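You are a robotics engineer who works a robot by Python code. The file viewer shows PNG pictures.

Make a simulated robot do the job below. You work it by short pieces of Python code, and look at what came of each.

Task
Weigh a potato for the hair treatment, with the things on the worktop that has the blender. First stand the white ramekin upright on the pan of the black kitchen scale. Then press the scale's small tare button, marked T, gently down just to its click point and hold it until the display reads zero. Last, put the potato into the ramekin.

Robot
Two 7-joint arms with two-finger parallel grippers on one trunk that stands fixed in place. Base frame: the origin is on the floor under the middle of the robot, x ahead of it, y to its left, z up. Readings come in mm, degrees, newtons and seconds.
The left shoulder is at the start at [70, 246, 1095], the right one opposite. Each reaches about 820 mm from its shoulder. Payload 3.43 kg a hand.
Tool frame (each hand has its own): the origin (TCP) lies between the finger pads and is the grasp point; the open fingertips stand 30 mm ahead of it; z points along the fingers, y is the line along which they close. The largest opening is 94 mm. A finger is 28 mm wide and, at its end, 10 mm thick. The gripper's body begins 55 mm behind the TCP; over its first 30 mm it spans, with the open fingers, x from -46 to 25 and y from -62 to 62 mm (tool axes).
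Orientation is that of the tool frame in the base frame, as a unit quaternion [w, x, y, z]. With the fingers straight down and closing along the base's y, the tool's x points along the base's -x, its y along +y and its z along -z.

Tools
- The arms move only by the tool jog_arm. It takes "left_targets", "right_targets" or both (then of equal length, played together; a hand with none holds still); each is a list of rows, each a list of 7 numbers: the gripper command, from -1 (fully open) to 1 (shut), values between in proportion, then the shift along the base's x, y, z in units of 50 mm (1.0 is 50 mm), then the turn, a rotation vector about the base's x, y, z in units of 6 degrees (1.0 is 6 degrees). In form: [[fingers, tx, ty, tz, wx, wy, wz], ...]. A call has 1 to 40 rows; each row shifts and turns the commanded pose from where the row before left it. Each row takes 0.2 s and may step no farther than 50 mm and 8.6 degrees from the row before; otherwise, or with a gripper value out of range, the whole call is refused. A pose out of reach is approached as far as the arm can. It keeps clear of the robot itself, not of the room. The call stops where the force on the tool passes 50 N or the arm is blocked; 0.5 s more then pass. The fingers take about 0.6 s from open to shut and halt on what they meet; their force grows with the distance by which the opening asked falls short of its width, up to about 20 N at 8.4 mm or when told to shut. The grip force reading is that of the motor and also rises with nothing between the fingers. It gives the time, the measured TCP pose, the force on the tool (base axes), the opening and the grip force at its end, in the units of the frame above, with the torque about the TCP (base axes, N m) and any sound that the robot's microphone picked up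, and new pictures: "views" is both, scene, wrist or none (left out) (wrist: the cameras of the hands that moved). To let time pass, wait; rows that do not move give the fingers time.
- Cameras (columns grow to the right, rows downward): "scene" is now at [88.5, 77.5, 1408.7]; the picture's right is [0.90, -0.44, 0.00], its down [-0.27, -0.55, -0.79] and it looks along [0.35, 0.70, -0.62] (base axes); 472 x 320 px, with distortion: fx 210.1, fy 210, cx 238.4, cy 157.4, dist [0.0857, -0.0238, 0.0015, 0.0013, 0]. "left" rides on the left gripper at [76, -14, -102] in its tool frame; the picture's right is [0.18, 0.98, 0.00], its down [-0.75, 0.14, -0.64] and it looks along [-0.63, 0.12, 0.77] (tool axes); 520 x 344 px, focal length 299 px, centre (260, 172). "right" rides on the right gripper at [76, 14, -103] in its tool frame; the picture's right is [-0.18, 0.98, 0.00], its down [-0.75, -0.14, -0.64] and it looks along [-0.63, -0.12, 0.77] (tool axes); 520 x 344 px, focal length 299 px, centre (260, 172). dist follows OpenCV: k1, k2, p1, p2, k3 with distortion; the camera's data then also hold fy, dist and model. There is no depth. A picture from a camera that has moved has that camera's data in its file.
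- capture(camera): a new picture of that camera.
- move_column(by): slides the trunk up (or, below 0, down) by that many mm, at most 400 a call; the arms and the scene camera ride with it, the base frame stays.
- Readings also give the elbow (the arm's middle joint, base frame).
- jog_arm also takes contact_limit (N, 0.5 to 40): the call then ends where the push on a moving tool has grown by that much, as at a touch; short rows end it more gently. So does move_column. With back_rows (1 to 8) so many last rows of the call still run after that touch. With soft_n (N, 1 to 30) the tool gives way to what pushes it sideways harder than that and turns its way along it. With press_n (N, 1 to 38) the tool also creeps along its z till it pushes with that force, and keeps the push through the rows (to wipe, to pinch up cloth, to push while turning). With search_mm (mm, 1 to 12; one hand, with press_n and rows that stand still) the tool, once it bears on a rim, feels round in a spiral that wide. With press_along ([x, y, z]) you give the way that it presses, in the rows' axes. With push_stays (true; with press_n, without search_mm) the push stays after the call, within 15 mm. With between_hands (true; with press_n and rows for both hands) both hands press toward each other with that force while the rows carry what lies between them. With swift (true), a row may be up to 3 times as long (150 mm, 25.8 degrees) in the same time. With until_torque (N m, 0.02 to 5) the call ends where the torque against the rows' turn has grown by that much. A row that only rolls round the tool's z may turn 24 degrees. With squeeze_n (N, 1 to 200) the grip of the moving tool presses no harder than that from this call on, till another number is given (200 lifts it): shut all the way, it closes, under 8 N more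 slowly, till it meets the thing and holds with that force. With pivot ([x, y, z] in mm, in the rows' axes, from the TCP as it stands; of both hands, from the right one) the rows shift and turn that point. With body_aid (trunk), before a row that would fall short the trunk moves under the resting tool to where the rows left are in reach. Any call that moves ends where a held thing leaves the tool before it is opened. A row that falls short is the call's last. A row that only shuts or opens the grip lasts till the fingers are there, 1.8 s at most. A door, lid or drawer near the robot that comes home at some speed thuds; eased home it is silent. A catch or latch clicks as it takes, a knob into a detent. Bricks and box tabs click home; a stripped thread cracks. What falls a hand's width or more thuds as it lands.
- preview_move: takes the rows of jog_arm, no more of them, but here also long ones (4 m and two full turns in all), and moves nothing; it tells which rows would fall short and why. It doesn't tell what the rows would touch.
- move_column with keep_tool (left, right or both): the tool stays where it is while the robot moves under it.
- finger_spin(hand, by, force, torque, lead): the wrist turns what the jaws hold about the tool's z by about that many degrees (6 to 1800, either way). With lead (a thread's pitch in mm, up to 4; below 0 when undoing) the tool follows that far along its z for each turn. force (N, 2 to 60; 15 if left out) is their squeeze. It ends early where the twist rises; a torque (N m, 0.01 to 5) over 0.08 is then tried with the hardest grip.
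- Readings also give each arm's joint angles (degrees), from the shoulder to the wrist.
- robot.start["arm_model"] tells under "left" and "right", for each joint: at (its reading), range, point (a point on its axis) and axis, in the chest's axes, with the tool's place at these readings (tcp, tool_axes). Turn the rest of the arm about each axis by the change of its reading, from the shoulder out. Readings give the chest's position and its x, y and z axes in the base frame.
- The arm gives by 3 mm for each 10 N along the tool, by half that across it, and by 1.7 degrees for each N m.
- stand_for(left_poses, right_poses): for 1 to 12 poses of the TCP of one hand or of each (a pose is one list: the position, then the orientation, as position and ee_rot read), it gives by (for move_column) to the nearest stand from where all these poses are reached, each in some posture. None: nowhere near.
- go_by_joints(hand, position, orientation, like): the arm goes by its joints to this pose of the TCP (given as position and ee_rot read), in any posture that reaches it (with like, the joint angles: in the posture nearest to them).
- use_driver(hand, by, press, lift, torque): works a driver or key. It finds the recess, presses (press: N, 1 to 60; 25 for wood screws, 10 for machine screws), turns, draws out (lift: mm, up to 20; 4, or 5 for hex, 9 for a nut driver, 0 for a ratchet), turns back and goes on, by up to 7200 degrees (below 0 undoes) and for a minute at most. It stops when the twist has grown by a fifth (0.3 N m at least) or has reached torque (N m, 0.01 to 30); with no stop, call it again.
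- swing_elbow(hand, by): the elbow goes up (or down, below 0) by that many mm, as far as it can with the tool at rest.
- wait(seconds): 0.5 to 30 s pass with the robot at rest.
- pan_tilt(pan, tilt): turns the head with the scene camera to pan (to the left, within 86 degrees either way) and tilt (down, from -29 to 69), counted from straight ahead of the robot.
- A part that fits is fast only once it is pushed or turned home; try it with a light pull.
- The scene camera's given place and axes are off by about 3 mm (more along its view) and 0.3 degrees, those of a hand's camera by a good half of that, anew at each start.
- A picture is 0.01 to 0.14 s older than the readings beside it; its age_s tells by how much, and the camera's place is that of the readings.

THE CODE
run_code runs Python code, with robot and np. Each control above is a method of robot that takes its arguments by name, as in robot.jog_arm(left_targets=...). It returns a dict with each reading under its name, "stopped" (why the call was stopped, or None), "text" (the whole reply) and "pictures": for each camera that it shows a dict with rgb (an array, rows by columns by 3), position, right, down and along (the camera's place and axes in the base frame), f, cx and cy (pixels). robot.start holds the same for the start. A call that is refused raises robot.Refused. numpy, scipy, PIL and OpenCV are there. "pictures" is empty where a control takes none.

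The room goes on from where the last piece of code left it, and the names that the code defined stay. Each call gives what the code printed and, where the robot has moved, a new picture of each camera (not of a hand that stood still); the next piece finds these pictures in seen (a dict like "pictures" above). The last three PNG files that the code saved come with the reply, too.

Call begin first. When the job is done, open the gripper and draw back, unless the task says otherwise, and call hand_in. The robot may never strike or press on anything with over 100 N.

Request:
begin()

```text
The code runs in /workdir/runs/start0.
time: 0.0
left_position: [352.1, 469.5, 1269.4]
left_ee_rot: [0.0, 0.0, 1.0, 0.0]
left_force: [0.6, -0.2, -1.0]
left_wrist_torque: [0.0, 0.02, 0.01]
left_width: 93.9
left_grasp_force: 0.0
left_joint angles: [169.6, -9.3, -53.4, 81.6, 56.9, -123.3, -7.5]
left_elbow: [142.6, 223.0, 1375.8]
right_position: [351.5, 69.8, 1272.6]
right_ee_rot: [0.0, 0.0, 1.0, 0.0]
right_force: [-0.4, -0.2, 0.0]
right_wrist_torque: [0.02, -0.02, -0.02]
right_width: 94.0
right_grasp_force: 0.0
right_joint angles: [149.2, -0.4, 80.3, 64.0, 96.9, 136.5, -163.0]
right_elbow: [222.7, -213.2, 1337.9]
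trunk travel left (down, up): [-675.0, 165.0]
chest position: [0.5, 0.5, 1095.0]
chest axes: [[1.0, 0.0004, -0.0001], [-0.0004, 1.0, -0.0002], [0.0001, 0.0002, 1.0]]
head pan, tilt: [63.6, 38.1]
at 0 s; pictures: scene, right, left
```

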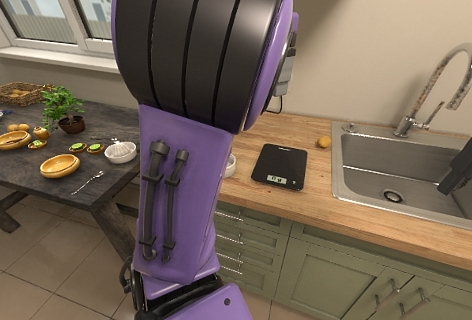

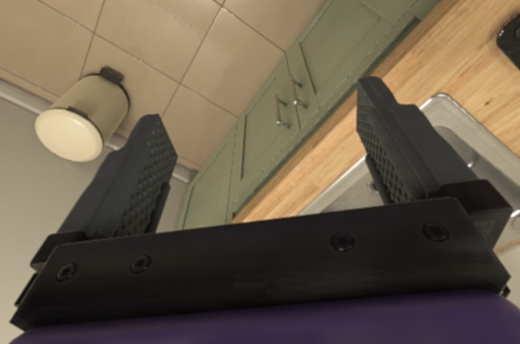

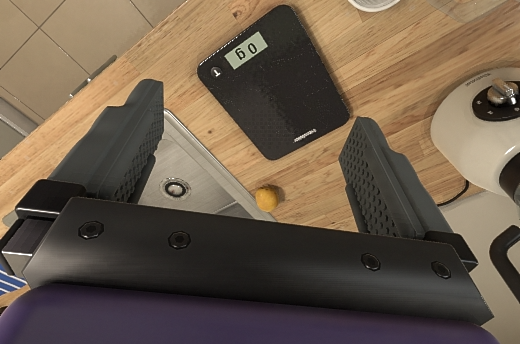

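```python
import numpy as np, cv2
from PIL import Image
s=robot.start
for k,v in s.items():
    if k not in('pictures','text'): print(k,v)
for c,p in s['pictures'].items():
    print(c,{k:v for k,v in p.items() if k!='rgb'})
def save(p,name,k=3,box=None):
    im=p['rgb']
    if box: im=im[box[1]:box[3],box[0]:box[2]]
    Image.fromarray(np.ascontiguousarray(im)).resize((im.shape[1]*k,im.shape[0]*k),Image.LANCZOS).save(name)
save(s['pictures']['scene'],'a.png'); save(s['pictures']['left'],'b.png')
```

```text
stopped None
time 0.0
left_position [352.1, 469.5, 1269.4]
left_ee_rot [0.0, 0.0, 1.0, 0.0]
left_force [0.6, -0.2, -1.0]
left_wrist_torque [0.0, 0.02, 0.01]
left_width 93.9
left_grasp_force 0.0
left_joint angles [169.6, -9.3, -53.4, 81.6, 56.9, -123.3, -7.5]
left_elbow [142.6, 223.0, 1375.8]
right_position [351.5, 69.8, 1272.6]
right_ee_rot [0.0, 0.0, 1.0, 0.0]
right_force [-0.4, -0.2, 0.0]
right_wrist_torque [0.02, -0.02, -0.02]
right_width 94.0
right_grasp_force 0.0
right_joint angles [149.2, -0.4, 80.3, 64.0, 96.9, 136.5, -163.0]
right_elbow [222.7, -213.2, 1337.9]
trunk travel left (down, up) [-675.0, 165.0]
chest position [0.5, 0.5, 1095.0]
chest axes [[1.0, 0.0004, -0.0001], [-0.0004, 1.0, -0.0002], [0.0001, 0.0002, 1.0]]
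head pan, tilt [63.6, 38.1]
arm_model {'left': {'at': [169.6, -9.32, -53.45, 81.58, 56.94, -123.35, -7.53], 'range': [[-66.0, 170.0], [-23.0, 147.0], [-147.0, 147.0], [2.0, 144.0], [-164.0, 164.0], [-164.0, 164.0], [-172.0, 172.0]], 'point': [[69.9, 176.9, 0.1], [69.9, 246.1, 0.1], [85.4, 232.0, 84.4], [139.5, 222.7, 281.7], [209.4, 295.9, 327.5], [352.4, 468.8, 364.5], [352.4, 468.8, 309.5]], 'axis': [[0.0, -1.0, -0.0002], [-0.9836, 0.0, 0.1804], [-0.178, 0.1621, -0.9706], [-0.7727, 0.5877, 0.2399], [-0.6288, -0.7604, -0.1625], [0.1136, -0.8585, 0.5], [-0.0005, -0.0002, 1.0]], 'slides': [False, False, False, False, False, False, False], 'tcp': [352.5, 468.9, 174.5], 'tool_axes': [[-1.0, -0.0004, -0.0005], [-0.0004, 1.0, 0.0002], [0.0005, 0.0002, -1.0]]}, 'right': {'at': [149.23, -0.36, 80.27, 64.01, 96.86, 136.49, -162.99], 'range': [[-66.0, 170.0], [-23.0, 147.0], [-147.0, 147.0], [2.0, 144.0], [-164.0, 164.0], [-164.0, 164.0], [-172.0, 172.0]], 'point': [[69.9, -177.2, 0.0], [69.9, -246.4, 0.0], [114.3, -245.9, 74.7], [222.2, -215.4, 246.1], [271.7, -132.9, 301.7], [351.7, 69.2, 368.6], [351.6, 69.2, 313.6]], 'axis': [[0.0, -1.0, -0.0002], [0.8593, 0.0001, -0.5115], [0.5115, 0.0062, 0.8592], [-0.8475, 0.1689, 0.5033], [0.3518, 0.8887, 0.2941], [-0.2535, 0.8284, -0.4995], [-0.0005, 0.0007, -1.0]], 'slides': [False, False, False, False, False, False, False], 'tcp': [351.6, 69.3, 178.6], 'tool_axes': [[-1.0, 0.0001, 0.0005], [0.0001, 1.0, 0.0007], [-0.0005, 0.0007, -1.0]]}}
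scene {'position': array([  88.5,   77.5, 1408.7]), 'right': array([ 0.8956, -0.4449,  0.    ]), 'down': array([-0.2746, -0.5528, -0.7867]), 'along': array([ 0.35  ,  0.7046, -0.6173]), 'f': 210.1, 'cx': 238.4, 'cy': 157.4, 'fy': 210.0, 'dist': array([ 0.0857, -0.0238,  0.0015,  0.0013,  0.    ]), 'model': 'radial', 'age_s': 0.025}
right {'position': array([ 274.2,   85.1, 1375.8]), 'right': array([1.850e-01, 9.828e-01, 3.000e-04]), 'down': array([ 0.7542, -0.1422,  0.6411]), 'along': array([ 0.63  , -0.1184, -0.7675]), 'f': 299.0, 'cx': 260.0, 'cy': 172.0, 'age_s': 0.024}
left {'position': array([ 277.4,  454.3, 1370.2]), 'right': array([-1.843e-01,  9.829e-01, -3.000e-04]), 'down': array([0.7526, 0.1413, 0.6432]), 'along': array([ 0.6322,  0.1182, -0.7657]), 'f': 299.0, 'cx': 260.0, 'cy': 172.0, 'age_s': 0.045}
at 0 s; pictures: a.png, b.png
```

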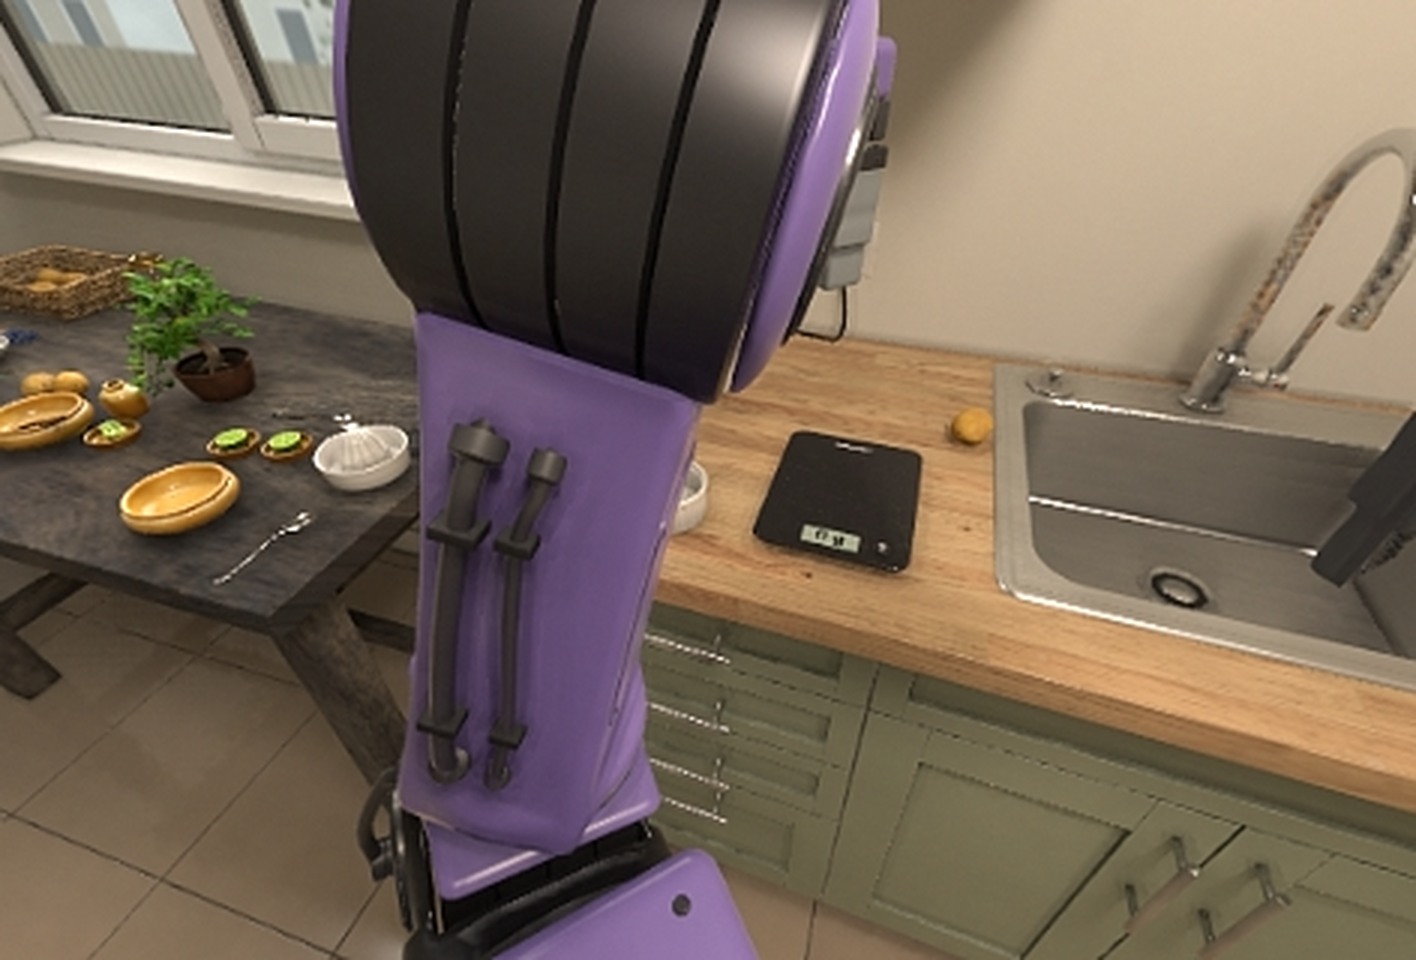

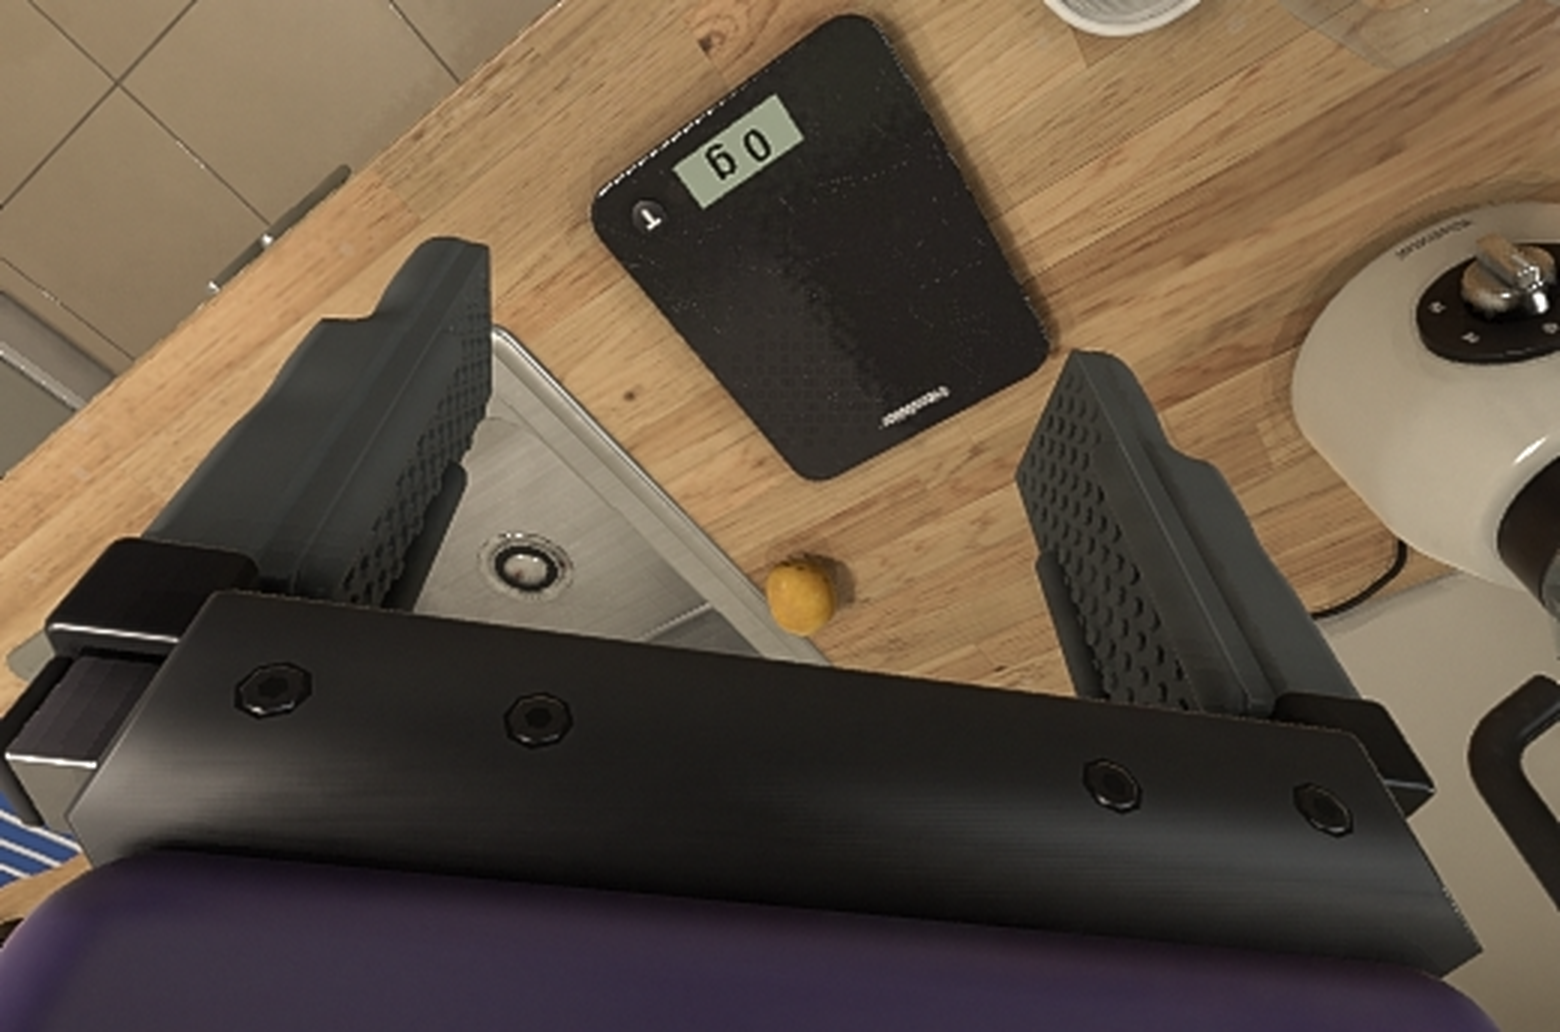

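```python
from scipy.spatial.transform import Rotation as Rot
def ray(p,u,v):
    if 'dist' in p and p['dist'] is not None:
        K=np.array([[p['f'],0,p['cx']],[0,p.get('fy',p['f']),p['cy']],[0,0,1]])
        x,y=cv2.undistortPoints(np.array([[[u,v]]],float),K,np.array(p['dist']))[0,0]
    else:
        x=(u-p['cx'])/p['f']; y=(v-p['cy'])/p['f']
    d=np.array(p['along'])+x*np.array(p['right'])+y*np.array(p['down'])
    return np.array(p['position'],float),d/np.linalg.norm(d)
def tri(*obs):
    A=np.zeros((3,3));b=np.zeros(3);rs=[ray(*o) for o in obs]
    for o,d in rs:
        M=np.eye(3)-np.outer(d,d);A+=M;b+=M@o
    X=np.linalg.solve(A,b)
    return X.round(1),[round(float(np.linalg.norm(np.cross(X-o,d))),1) for o,d in rs]
def onz(p,u,v,z):
    o,d=ray(p,u,v);return (o+d*(z-o[2])/d[2]).round(1)
def proj(p,X):
    X=np.array(X,float)-p['position']
    c=np.array([X@p['right'],X@p['down'],X@p['along']])
    if 'dist' in p and p['dist'] is not None:
        K=np.array([[p['f'],0,p['cx']],[0,p.get('fy',p['f']),p['cy']],[0,0,1]])
        return cv2.projectPoints(c[None],np.zeros(3),np.zeros(3),K,np.array(p['dist']))[0][0,0]
    return np.array([p['cx']+p['f']*c[0]/c[2],p['cy']+p['f']*c[1]/c[2]])
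S0=s['pictures']['scene'];L0=s['pictures']['left']
f=lambda a:(a+.5)/3-.5
for n,a,b in [('potato',(972,426),(802,595)),('T',(883,548),(648,216)),('logo',(853,447),(914,406)),('drain',(1178,588),(525,565)),('disp',(830,539),(738,152)),('knot',(967,527),(630,396))]:
    print(n,tri((S0,f(a[0]),f(a[1])),(L0,f(b[0]),f(b[1]))))
```

```text
potato (array([689.7, 545.7, 947.7]), [0.3, 0.3])
T (array([454.2, 422. , 940.8]), [1.2, 1.2])
logo (array([532.3, 579.1, 944.4]), [2.6, 2.6])
drain (array([873.3, 326.9, 771.5]), [1.6, 1.6])
disp (array([417. , 460.8, 935.8]), [2.0, 2.0])
knot (array([569.7, 420. , 925. ]), [0.9, 0.9])
at 0 s; pictures: none, as the robot has not moved
```

```python
r=robot.pan_tilt(pan=45,tilt=5); save(r['pictures']['scene'],'a.png',2)
r=robot.pan_tilt(pan=0,tilt=30); save(r['pictures']['scene'],'b.png',2)
r=robot.pan_tilt(pan=55,tilt=38)
print(r['text'])
print(robot.preview_move(left_targets=[[-1,-2,1,0,0,0,0]])['text'])
print(onz(L0,1120/3,30/3,970), onz(L0,1300/3,400/3,950), onz(L0,1500/3,280/3,1020))
```

```text
time: 4.5
left_position: [352.4, 469.5, 1269.3]
left_ee_rot: [0.0, -0.001, 1.0, 0.0]
left_force: [0.4, 1.0, 0.2]
left_wrist_torque: [-0.02, 0.02, 0.02]
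left_width: 93.9
left_grasp_force: 0.0
left_joint angles: [169.6, -9.3, -53.4, 81.6, 56.9, -123.3, -7.5]
left_elbow: [142.6, 223.0, 1375.8]
right_position: [351.7, 69.8, 1272.5]
right_ee_rot: [0.0, 0.0, 1.0, 0.0]
right_force: [-0.4, -1.3, -0.4]
right_wrist_torque: [0.01, 0.01, 0.0]
right_width: 94.0
right_grasp_force: 0.1
right_joint angles: [149.2, -0.4, 80.3, 64.0, 96.8, 136.5, -163.0]
right_elbow: [222.7, -213.2, 1337.9]
trunk travel left (down, up): [-675.0, 165.0]
chest position: [0.5, 0.5, 1095.0]
chest axes: [[1.0, 0.0, -0.0001], [0.0, 1.0, -0.0001], [0.0001, 0.0001, 1.0]]
head pan, tilt: [54.9, 37.9]
every row is in reach
[332.9 603.1 970. ] [489.2 785.7 950. ] [ 384.6  780.1 1020. ]
at 5 s; pictures: scene, a.png, b.png
```

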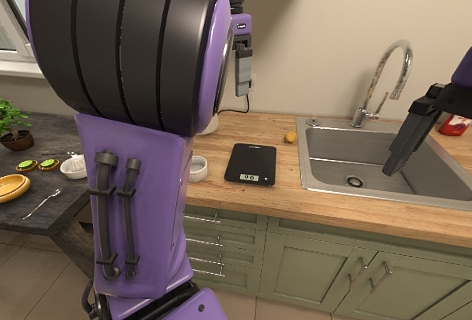

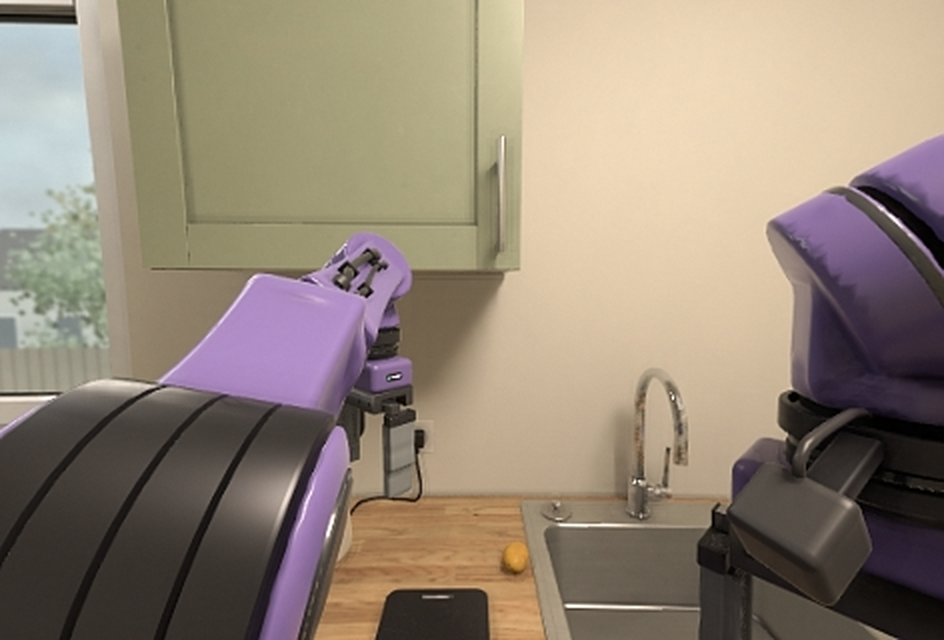

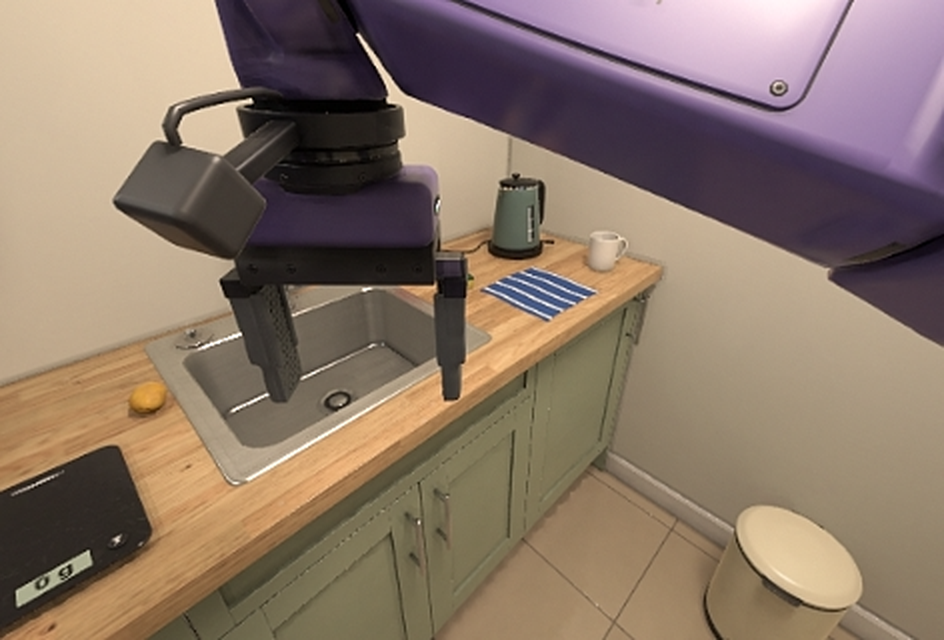

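```python
def Rq(q): return Rot.from_quat([q[1],q[2],q[3],q[0]])
def qof(R): 
    q=R.as_quat(); return [float(q[3]),float(q[0]),float(q[1]),float(q[2])]
state={}
def upd(r):
    for h in('left','right'):
        if h+'_position' in r:
            state[h]=(np.array(r[h+'_position'],float),Rq(r[h+'_ee_rot']))
    state['r']=r
    return r
upd(r)
def rows_to(h,pos=None,R=None,g=-1,step=25,astep=5,n=None):
    p0,R0=state[h]
    d=np.zeros(3) if pos is None else np.array(pos,float)-p0
    w=np.zeros(3) if R is None else np.degrees((R*R0.inv()).as_rotvec())
    if n is None: n=max(1,int(np.ceil(np.linalg.norm(d)/step)),int(np.ceil(np.linalg.norm(w)/astep)))
    return [[g,*(d/n/50).tolist(),*(w/n/6).tolist()] for i in range(n)]
def show(r,h='left'):
    print('t',r['time'],'stopped',r['stopped'],'pos',r[h+'_position'],'rot',r[h+'_ee_rot'],'F',r[h+'_force'],'w',r[h+'_width'],'gf',r[h+'_grasp_force'],'\n  j',r[h+'_joint angles'],'elb',r[h+'_elbow'],'chest',r['chest position'], {k:v for k,v in r.items() if 'sound' in k or 'heard' in k})
def mv(h,pos=None,R=None,g=-1,step=25,astep=5,views='both',hold=0,**kw):
    rows=rows_to(h,pos,R,g,step,astep)+[[g,0,0,0,0,0,0]]*hold
    r=robot.jog_arm(**{h+'_targets':rows},views=views,**kw);upd(r);show(r,h);return r
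def pv(h,pos=None,R=None,g=-1,step=25,astep=5):
    print(robot.preview_move(**{h+'_targets':rows_to(h,pos,R,g,step,astep)})['text'])
def down(yaw=0): return Rot.from_euler('z',yaw,degrees=True)*Rq([0,0,1,0])
pv('left',[240,530,1220])
r=mv('left',[240,530,1220])
L1=r['pictures']['left'];S1=r['pictures']['scene'];save(L1,'a.png')
```

```text
every row is in reach
t 6.2 stopped None pos [239.9, 530.8, 1219.4] rot [0.003, 0.0, 1.0, -0.002] F [0.9, 0.4, -0.7] w 93.9 gf 0.0 
  j [162.3, -13.7, -79.6, 97.5, 57.2, -113.2, -41.2] elb [161.7, 206.8, 1367.0] chest [0.4, 0.7, 1095.4] {}
at 6 s; pictures: scene, left, a.png
```

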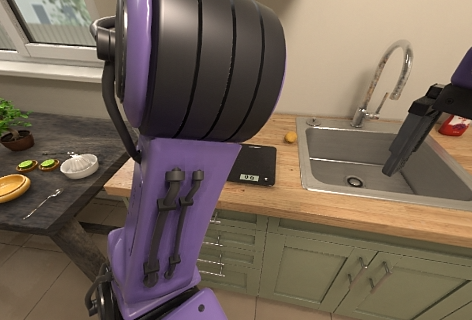

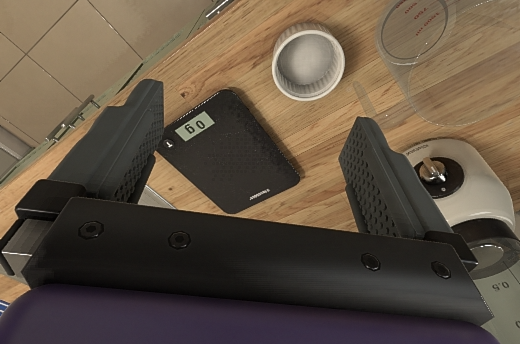

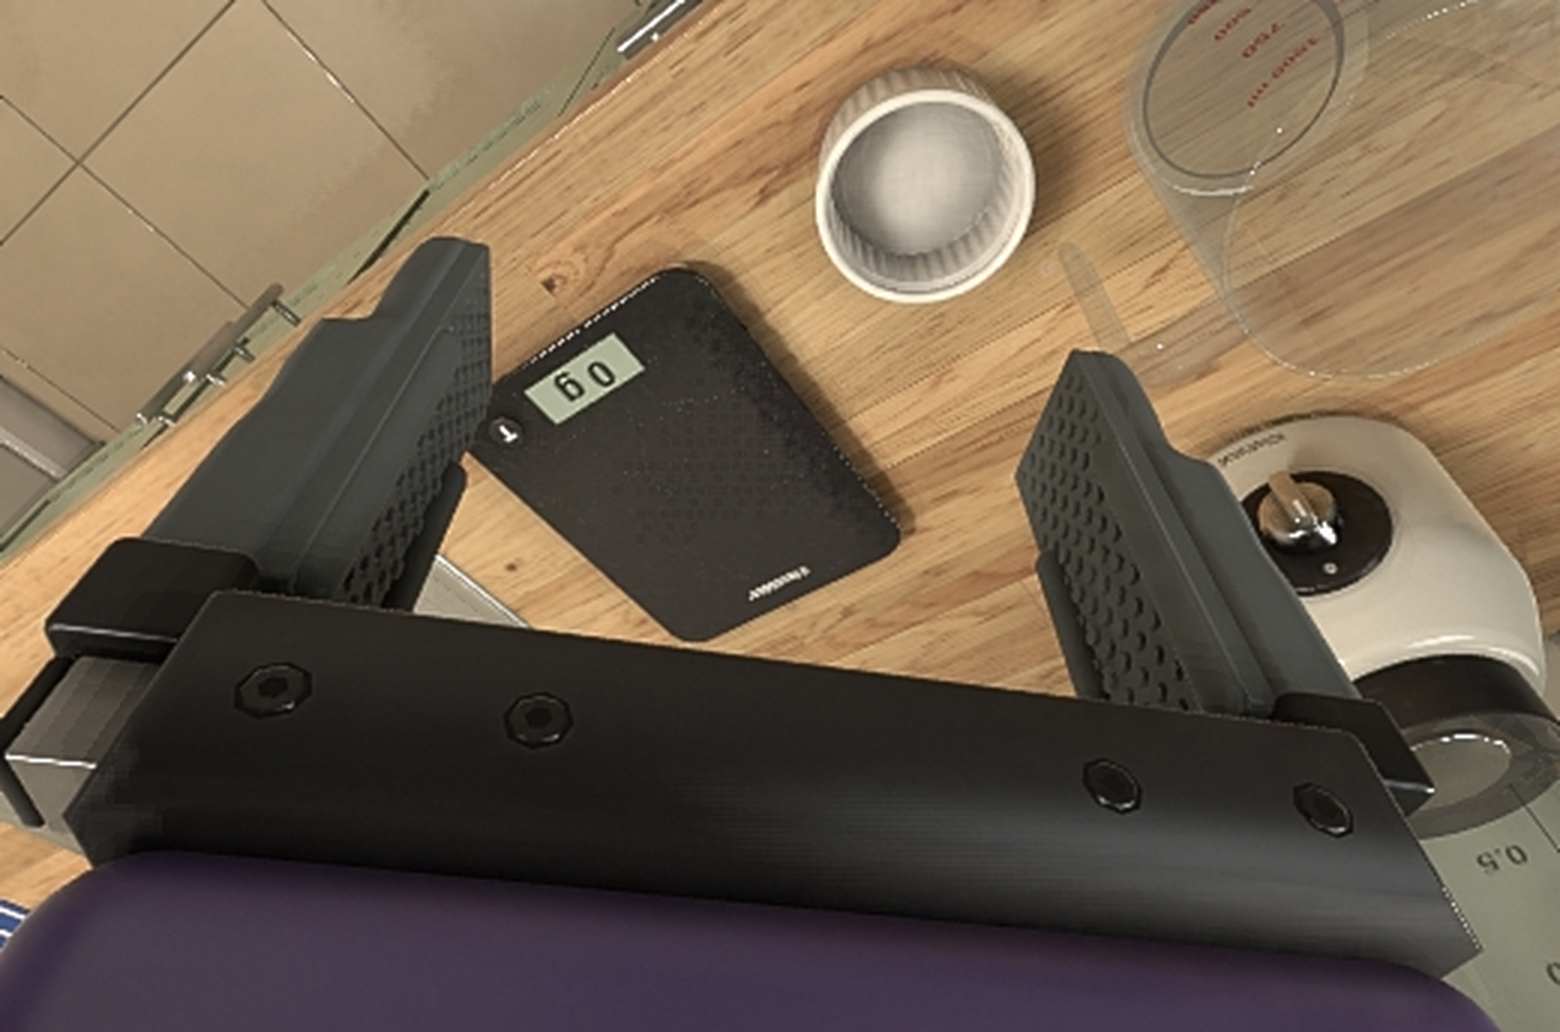

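```python
P3=lambda p,u,v,z:onz(p,f(u),f(v),z)
for z in(955,965,975,985):
    pts=np.array([P3(L1,*a,z) for a in[(816,205),(1035,185),(925,88),(920,302),(845,125),(1003,118),(1003,267),(845,273)]])
    A=np.c_[2*pts[:,:2],np.ones(len(pts))];sol=np.linalg.lstsq(A,(pts[:,:2]**2).sum(1),rcond=None)[0]
    c=sol[:2];rr=np.sqrt(sol[2]+c@c)
    print(z,c,rr,np.linalg.norm(P3(L0,1120,36,z)[:2]-c),np.linalg.norm(P3(S0,708,485,z)[:2]-c))
print('T',tri((L1,f(505),f(432)),(L0,f(648),f(216))),tri((L1,f(505),f(432)),(L0,f(648),f(216)),(S0,f(883),f(548))))
print('logo',tri((L1,f(779),f(583)),(L0,f(914),f(406))))
print('knot',tri((L1,f(512),f(567)),(L0,f(630),f(396))), tri((L1,f(550),f(285)),(L0,f(707),f(45))))
for a,b in [((525,390),(672,168)),((616,334),(778,94)),((645,370),(804,136)),((555,425),(700,209))]: print('disp',tri((L1,f(a[0]),f(a[1])),(L0,f(b[0]),f(b[1]))))
print('scale corners',[P3(L0,*a,941) for a in[(583,205),(862,0),(1060,360),(810,492)]])
print('jug base',[P3(L1,*a,930) for a in[(1143,110),(1343,50),(1230,178)]])
for z in(1050,1080,1110):print('jug rim',z,[P3(L1,*a,z) for a in[(1222,270),(1380,378),(1300,90),(1480,5),(1160,370),(1070,250)]])
print('knob',tri((L1,f(1293),f(505)),(L0,f(1510),f(270))))
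save(L1,'a.png',5,(330,0,520,150))
```

```text
955 [291.054516   599.44143777] 44.93340932381312 46.7334507393913 41.48326168517229
965 [287.57517543 597.2178926 ] 43.69783342271266 48.50293089194373 44.88509159516252
975 [284.12017136 594.93874125] 42.47896095549411 50.32265566276414 49.59372390228373
985 [280.67025227 592.6501278 ] 41.26474674441885 52.084968399016724 55.475502365327905
T (array([461.1, 420.5, 927.2]), [0.0, 0.0]) (array([454.4, 422.6, 938.8]), [1.7, 2.1, 0.9])
logo (array([548.7, 585.4, 922.5]), [0.6, 0.6])
knot (array([584.6, 418.1, 904. ]), [0.1, 0.1]) (array([383.5, 438.3, 903.6]), [0.3, 0.3])
disp (array([438.1, 429.2, 918.9]), [0.1, 0.1])
disp (array([393.6, 474.5, 923.1]), [0.0, 0.0])
disp (array([409. , 490.3, 926.9]), [0.5, 0.5])
disp (array([454.4, 445.8, 923.1]), [0.2, 0.2])
scale corners [array([455.7, 390.1, 941. ]), array([346.1, 501.7, 941. ]), array([493.9, 649.4, 941. ]), array([608.9, 534.3, 941. ])]
jug base [array([245.2, 683. , 930. ]), array([209.4, 751.2, 930. ]), array([264.4, 732.3, 930. ])]
jug rim 1050 [array([ 261.4,  678.5, 1050. ]), array([ 288.4,  753. , 1050. ]), array([ 207.2,  673.4, 1050. ]), array([ 178.8,  709.2, 1050. ]), array([ 299.7,  675.6, 1050. ]), array([ 264.1,  627.7, 1050. ])]
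jug rim 1080 [array([ 250.7,  660.7, 1080. ]), array([ 274.7,  727. , 1080. ]), array([ 202.4,  656.1, 1080. ]), array([ 177.1,  687.9, 1080. ]), array([ 284.8,  658.1, 1080. ]), array([ 253.1,  615.4, 1080. ])]
jug rim 1110 [array([ 240. ,  642.8, 1110. ]), array([ 261.1,  701. , 1110. ]), array([ 197.7,  638.8, 1110. ]), array([ 175.5,  666.7, 1110. ]), array([ 269.9,  640.6, 1110. ]), array([ 242.1,  603.2, 1110. ])]
knob (array([388.7, 809.2, 988.2]), [0.6, 0.6])
at 6 s; pictures: a.png
```

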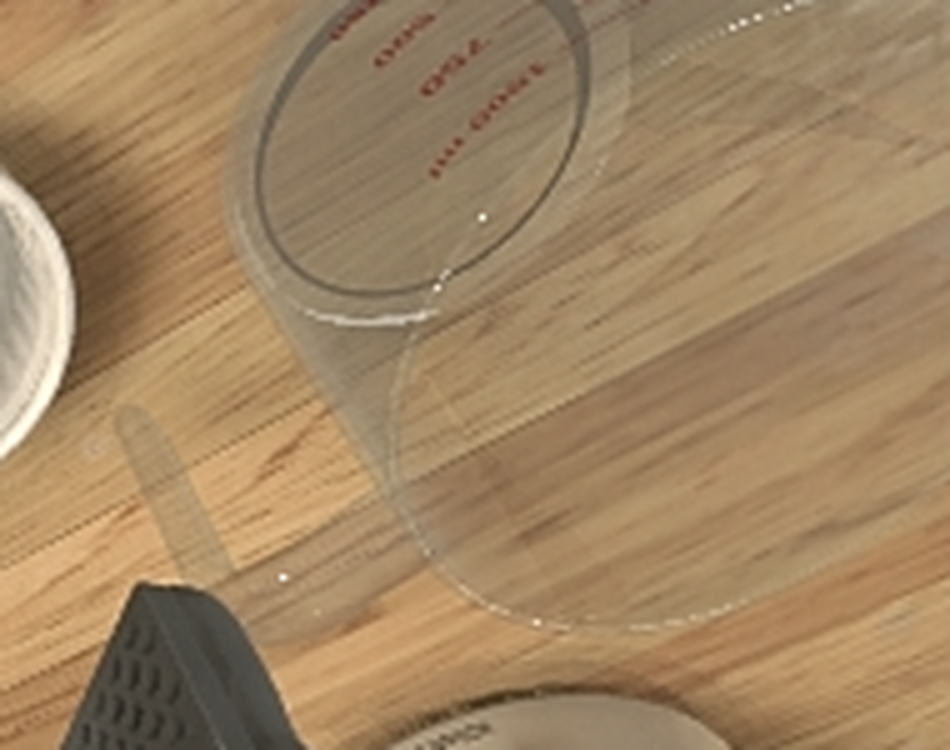

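```python
def cap(c):
    r=robot.capture(camera=c)
    return r['pictures'][c]
L1b=cap('left');print({k:v for k,v in L1b.items() if k!='rgb'},{k:v for k,v in L1.items() if k!='rgb'})
print(np.abs(L1b['rgb'].astype(int)-L1['rgb']).mean())
pv('left',[170,600,1220])
r=mv('left',[170,600,1220],hold=2)
L2=cap('left');save(L2,'a.png')
```

```text
{'position': array([ 163.9,  516. , 1323.2]), 'right': array([-0.1838,  0.9829, -0.0021]), 'down': array([0.7513, 0.1419, 0.6445]), 'along': array([ 0.6338,  0.1169, -0.7646]), 'f': 299.0, 'cx': 260.0, 'cy': 172.0, 'age_s': 0.031} {'position': array([ 163.9,  516. , 1323.2]), 'right': array([-0.1838,  0.9829, -0.0021]), 'down': array([0.7513, 0.1419, 0.6445]), 'along': array([ 0.6338,  0.1169, -0.7646]), 'f': 299.0, 'cx': 260.0, 'cy': 172.0, 'age_s': 0.031}
12.183238297555159
every row is in reach
t 7.7 stopped None pos [169.6, 599.6, 1220.8] rot [0.0, 0.0, 1.0, 0.0] F [0.2, -0.4, 0.2] w 93.9 gf 0.1 
  j [157.5, -1.6, -94.6, 89.8, 60.2, -114.5, -55.6] elb [180.8, 270.1, 1362.5] chest [0.1, 0.9, 1093.5] {}
at 8 s; pictures: scene, left, a.png
```

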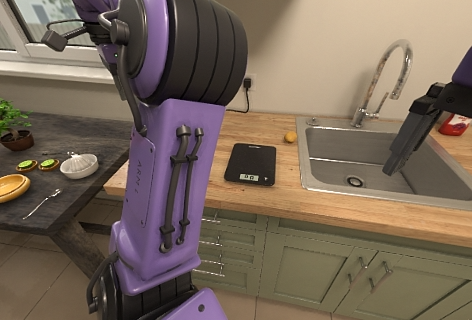

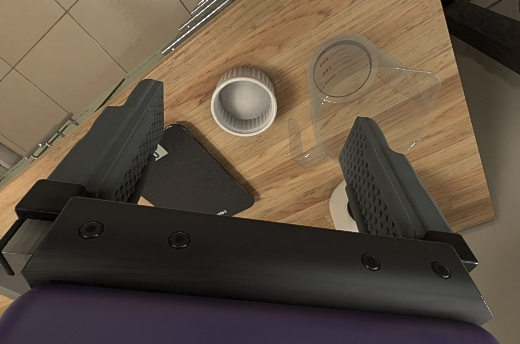

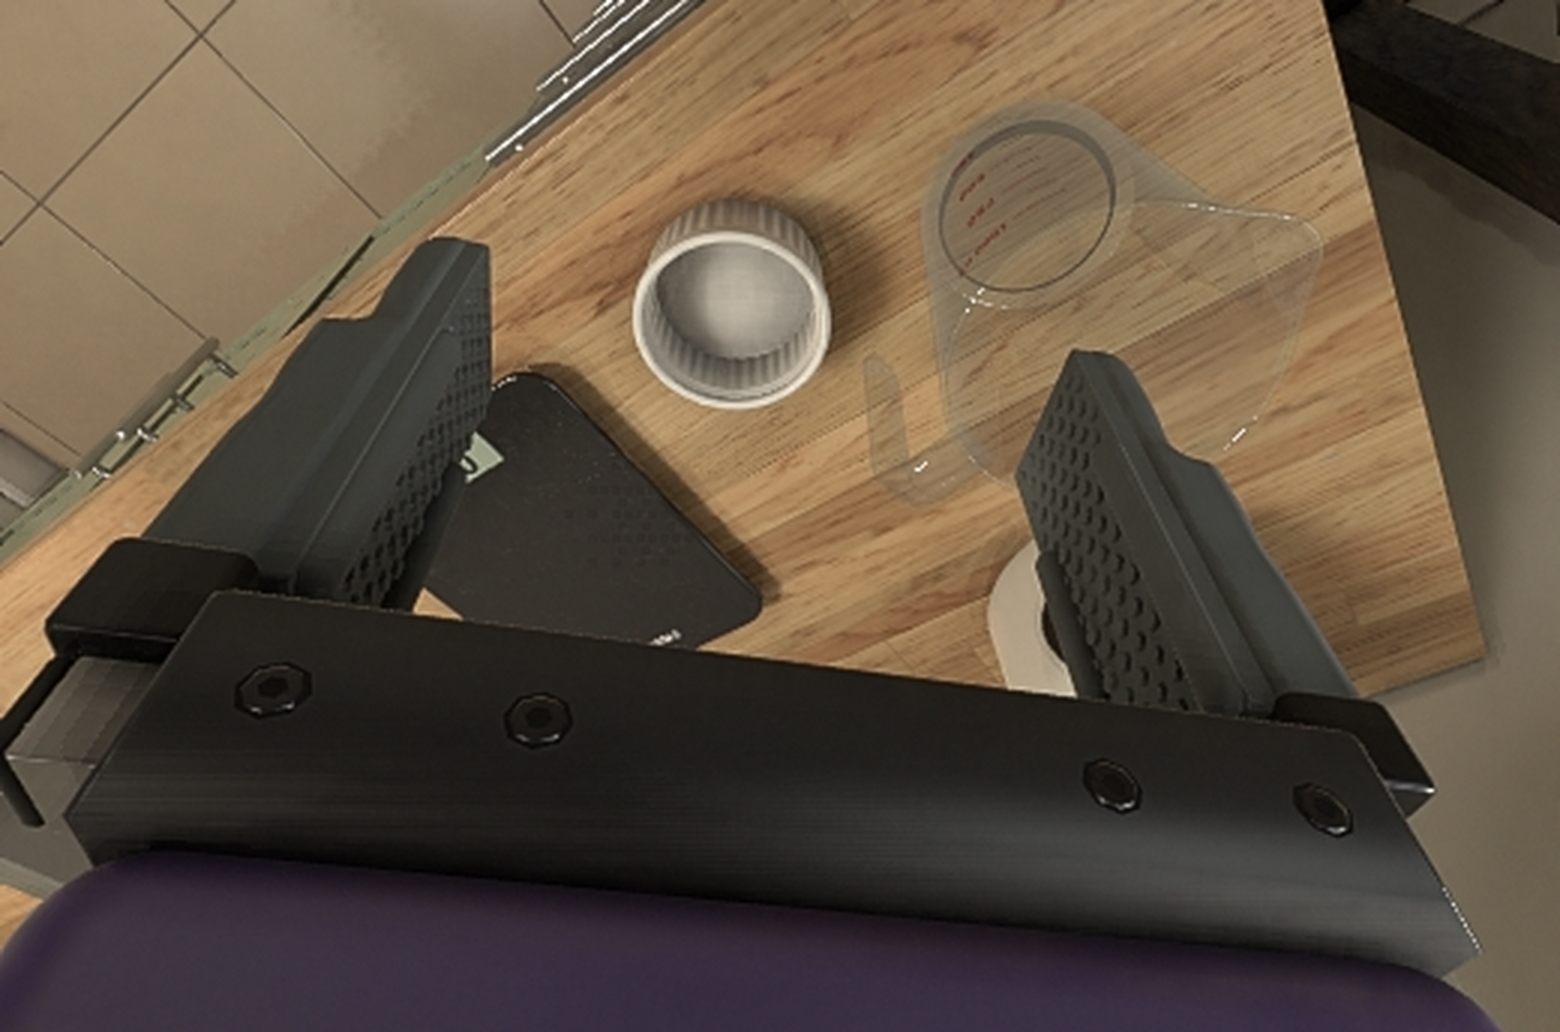

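```python
def projN(p,X):
    X=X-p['position']
    c=np.stack([X@p['right'],X@p['down'],X@p['along']],-1)
    x=c[...,0]/c[...,2];y=c[...,1]/c[...,2]
    if p.get('dist') is not None:
        k1,k2,p1,p2,k3=p['dist'];r2=x*x+y*y;k=1+k1*r2+k2*r2*r2
        x,y=x*k+2*p1*x*y+p2*(r2+2*x*x),y*k+p1*(r2+2*y*y)+2*p2*x*y
    return p['cx']+p['f']*x,p['cy']+p.get('fy',p['f'])*y
def ortho(p,z,x0,x1,y0,y1,res=1.):
    # picture: up=+x, left=+y
    xs=np.arange(x1,x0,-res);ys=np.arange(y1,y0,-res)
    X=np.stack([*np.meshgrid(xs,ys,indexing='ij'),np.full((len(xs),len(ys)),z)],-1)
    u,v=projN(p,X)
    return cv2.remap(p['rgb'],u.astype(np.float32),v.astype(np.float32),cv2.INTER_CUBIC)
def ncc(a,b):
    a=a.astype(np.float32).mean(2);b=b.astype(np.float32).mean(2)
    a=a-cv2.GaussianBlur(a,(0,0),6);b=b-cv2.GaussianBlur(b,(0,0),6)
    return float((a*b).sum()/np.sqrt((a*a).sum()*(b*b).sum()))
for nm,(A,B,box) in {'0-1':(L0,L1,(360,440,610,680)),'0-1b':(L0,L1b,(360,440,610,680)),'1b-2':(L1b,L2,(360,440,610,680)),'0-2':(L0,L2,(370,440,610,680))}.items():
    sc=[(round(ncc(ortho(A,z,*box),ortho(B,z,*box)),2),z) for z in range(890,945,2)]
    print(nm,sorted(sc)[::-1][:3])
save(L1b,'a.png')
```

```text
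0-1 [(0.88, 906), (0.87, 904), (0.83, 908)]
0-1b [(0.88, 906), (0.87, 904), (0.83, 908)]
1b-2 [(0.84, 916), (0.83, 914), (0.82, 918)]
0-2 [(0.85, 908), (0.85, 906), (0.78, 910)]
at 8 s; pictures: a.png
```

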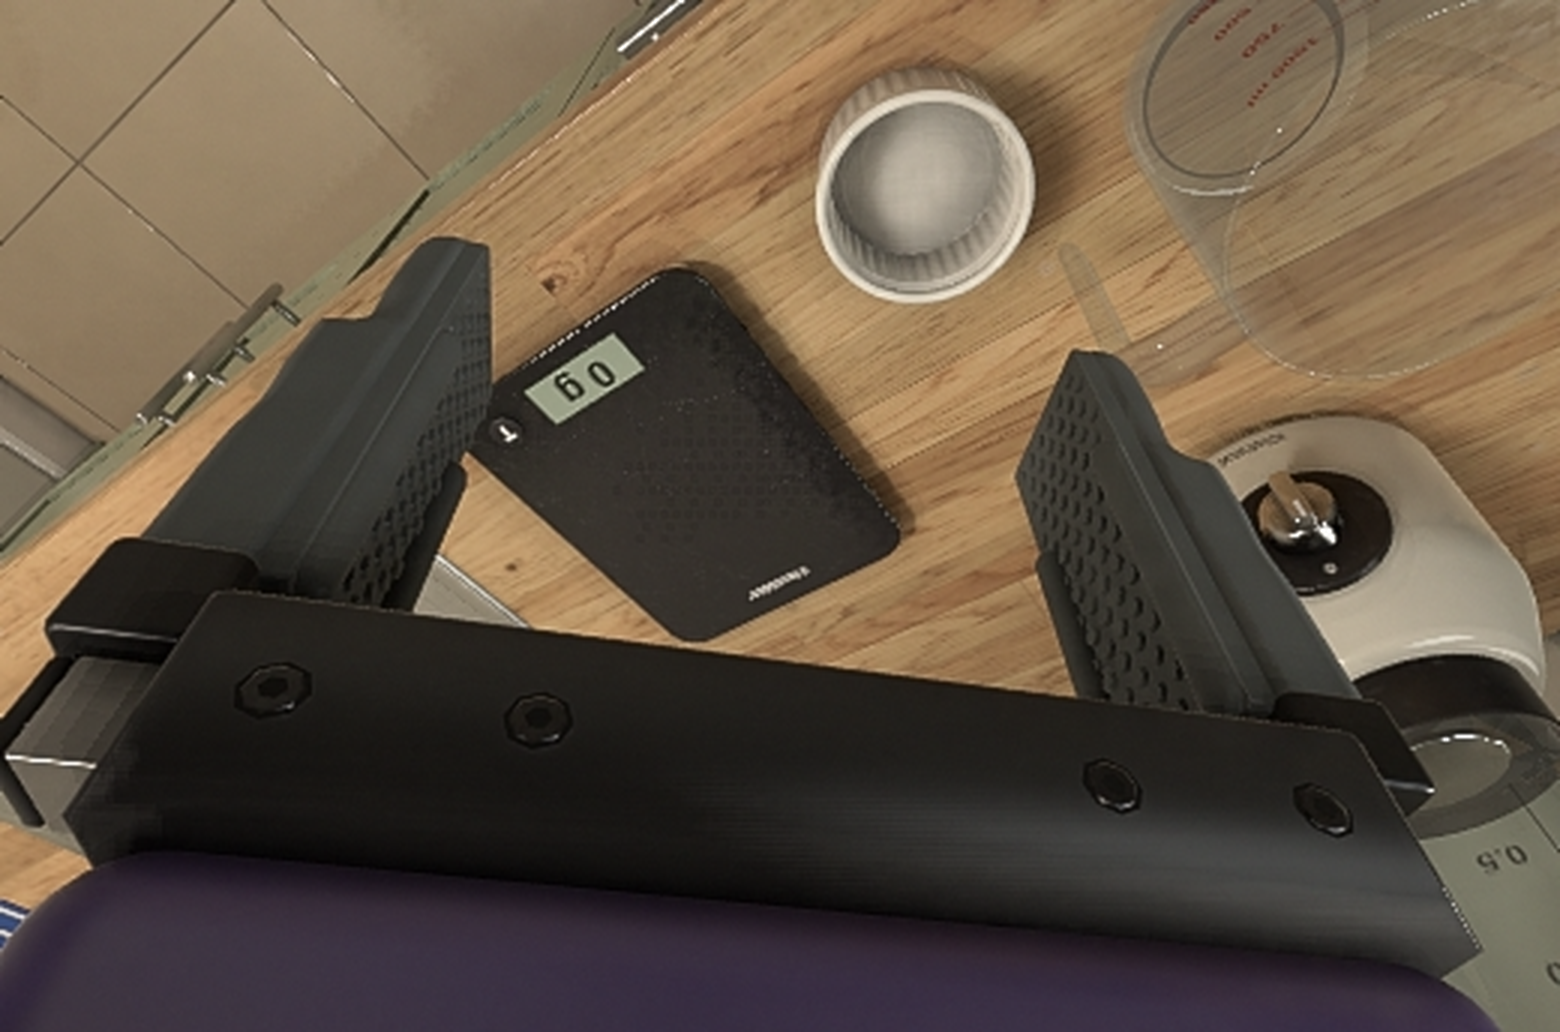

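```python
def circ(pts):
    A=np.c_[2*pts[:,:2],np.ones(len(pts))];sol=np.linalg.lstsq(A,(pts[:,:2]**2).sum(1),rcond=None)[0]
    c=sol[:2];return c.round(1),round(np.sqrt(sol[2]+c@c),1)
r1=[(816,205),(1035,185),(925,88),(920,302),(845,125),(1003,118),(1003,267),(845,273)]
r2=[(633,315),(831,322),(730,231),(733,408),(660,255),(802,256),(803,383),(660,378)]
for z in(940,945,950,955,960,965):
    c1=circ(np.array([P3(L1,*a,z) for a in r1]));c2=circ(np.array([P3(L2,*a,z) for a in r2]))
    print(z,c1,c2,np.linalg.norm(P3(L0,1120,36,z)[:2]-c1[0]))
T2=lambda A,a,B,b:tri((A,f(a[0]),f(a[1])),(B,f(b[0]),f(b[1])))
print('handle tip',T2(L1,(1068,243),L2,(872,352)))
print('handle top',T2(L1,(1165,385),L2,(920,503)))
print('1000ml',T2(L1,(1252,100),L2,(962,272)))
for z in(1040,1060,1080):
    print(z,circ(np.array([P3(L1,*a,z) for a in[(1222,270),(1380,378),(1300,90),(1270,352),(1480,5),(1500,345)]])),circ(np.array([P3(L2,*a,z) for a in[(945,390),(1000,478),(970,305),(1237,437),(1140,203)]])))
Image.fromarray(np.hstack([ortho(L,z,200,620,380,760,.7) for L,z in[(L0,925),(L1,925)]])).save('a.png')
```

```text
940 (array([296.2, 602.8]), np.float64(46.7)) (array([299.5, 600. ]), np.float64(46.6)) 44.39684673487525
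945 (array([294.5, 601.7]), np.float64(46.1)) (array([296.8, 599.8]), np.float64(46.0)) 45.16015943284524
950 (array([292.8, 600.6]), np.float64(45.5)) (array([294.2, 599.6]), np.float64(45.4)) 45.871341815996594
955 (array([291.1, 599.4]), np.float64(44.9)) (array([291.5, 599.4]), np.float64(44.8)) 46.69743033615446
960 (array([289.3, 598.3]), np.float64(44.3)) (array([288.8, 599.2]), np.float64(44.1)) 47.63874473577156
965 (array([287.6, 597.2]), np.float64(43.7)) (array([286.2, 599. ]), np.float64(43.5)) 48.481439747598195
handle tip (array([299. , 667.8, 945.2]), [0.8, 0.8])
handle top (array([ 305.7,  680.9, 1047.9]), [0.5, 0.5])
1000ml (array([ 215.3,  670.8, 1032.6]), [0.2, 0.2])
1040 (array([234.3, 741.2]), np.float64(63.7)) (array([237.5, 735. ]), np.float64(61.1))
1060 (array([229.3, 725.3]), np.float64(59.2)) (array([227.5, 724.5]), np.float64(56.8))
1080 (array([224.3, 709.4]), np.float64(54.7)) (array([217.4, 713.9]), np.float64(52.5))
at 8 s; pictures: a.png
```

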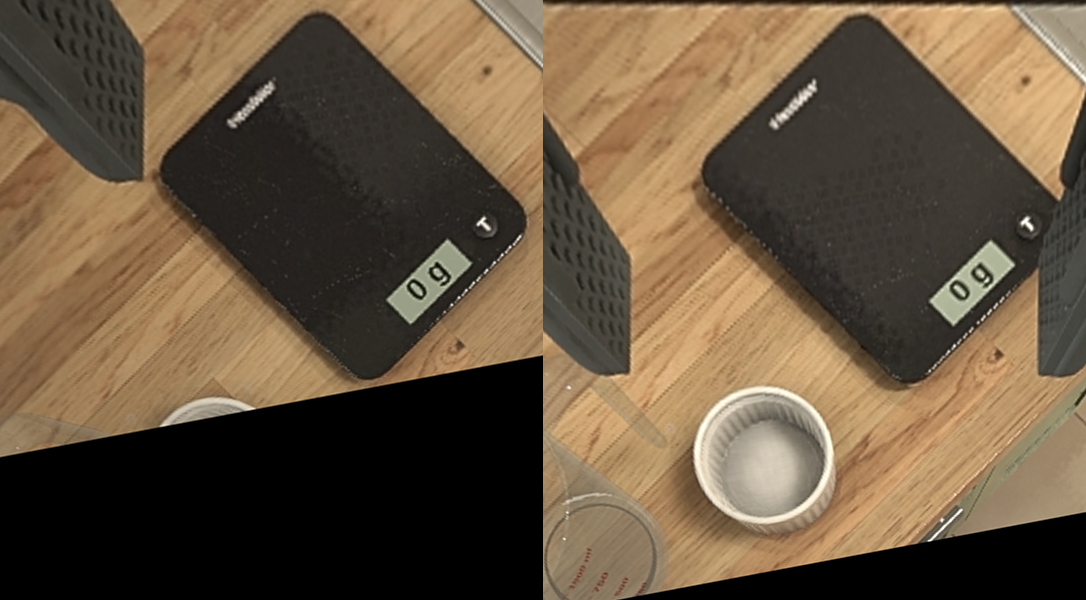

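```python
print([ (P3(L2,735,198,z),np.linalg.norm(P3(L2,735,198,z)[:2]-[293,600])) for z in (906,910,914)])
gw=lambda w:float(np.clip(1-2*w/94,-1,1))
pv('left',[280,550,1120])
r=mv('left',[280,550,1120],g=gw(40),views='none')
r=mv('left',[293,555,1030],g=gw(40),hold=2,step=20)
L3=cap('left');save(L3,'a.png')
```

```text
[(array([252.3, 592.5, 906. ]), np.float64(41.38526307757387)), (array([250.8, 592.5, 910. ]), np.float64(42.86128789478915)), (array([249.3, 592.4, 914. ]), np.float64(44.35594661372925))]
every row is in reach
t 9.6 stopped None pos [280.1, 549.6, 1121.6] rot [0.0, -0.001, 1.0, 0.0] F [-0.1, 0.1, 0.4] w 40.4 gf 0.0 
  j [145.2, -11.6, -82.1, 105.4, 66.8, -99.2, -55.4] elb [237.4, 218.4, 1332.3] chest [-1.1, 0.5, 1095.0] {}
t 11.1 stopped None pos [293.0, 554.1, 1027.8] rot [0.0, 0.0, 1.0, -0.001] F [0.0, -0.3, 0.1] w 40.4 gf 0.1 
  j [137.7, -8.8, -76.4, 112.0, 70.6, -84.8, -65.2] elb [271.7, 229.2, 1305.2] chest [-0.0, 0.6, 1094.2] {}
at 11 s; pictures: scene, left, a.png
```

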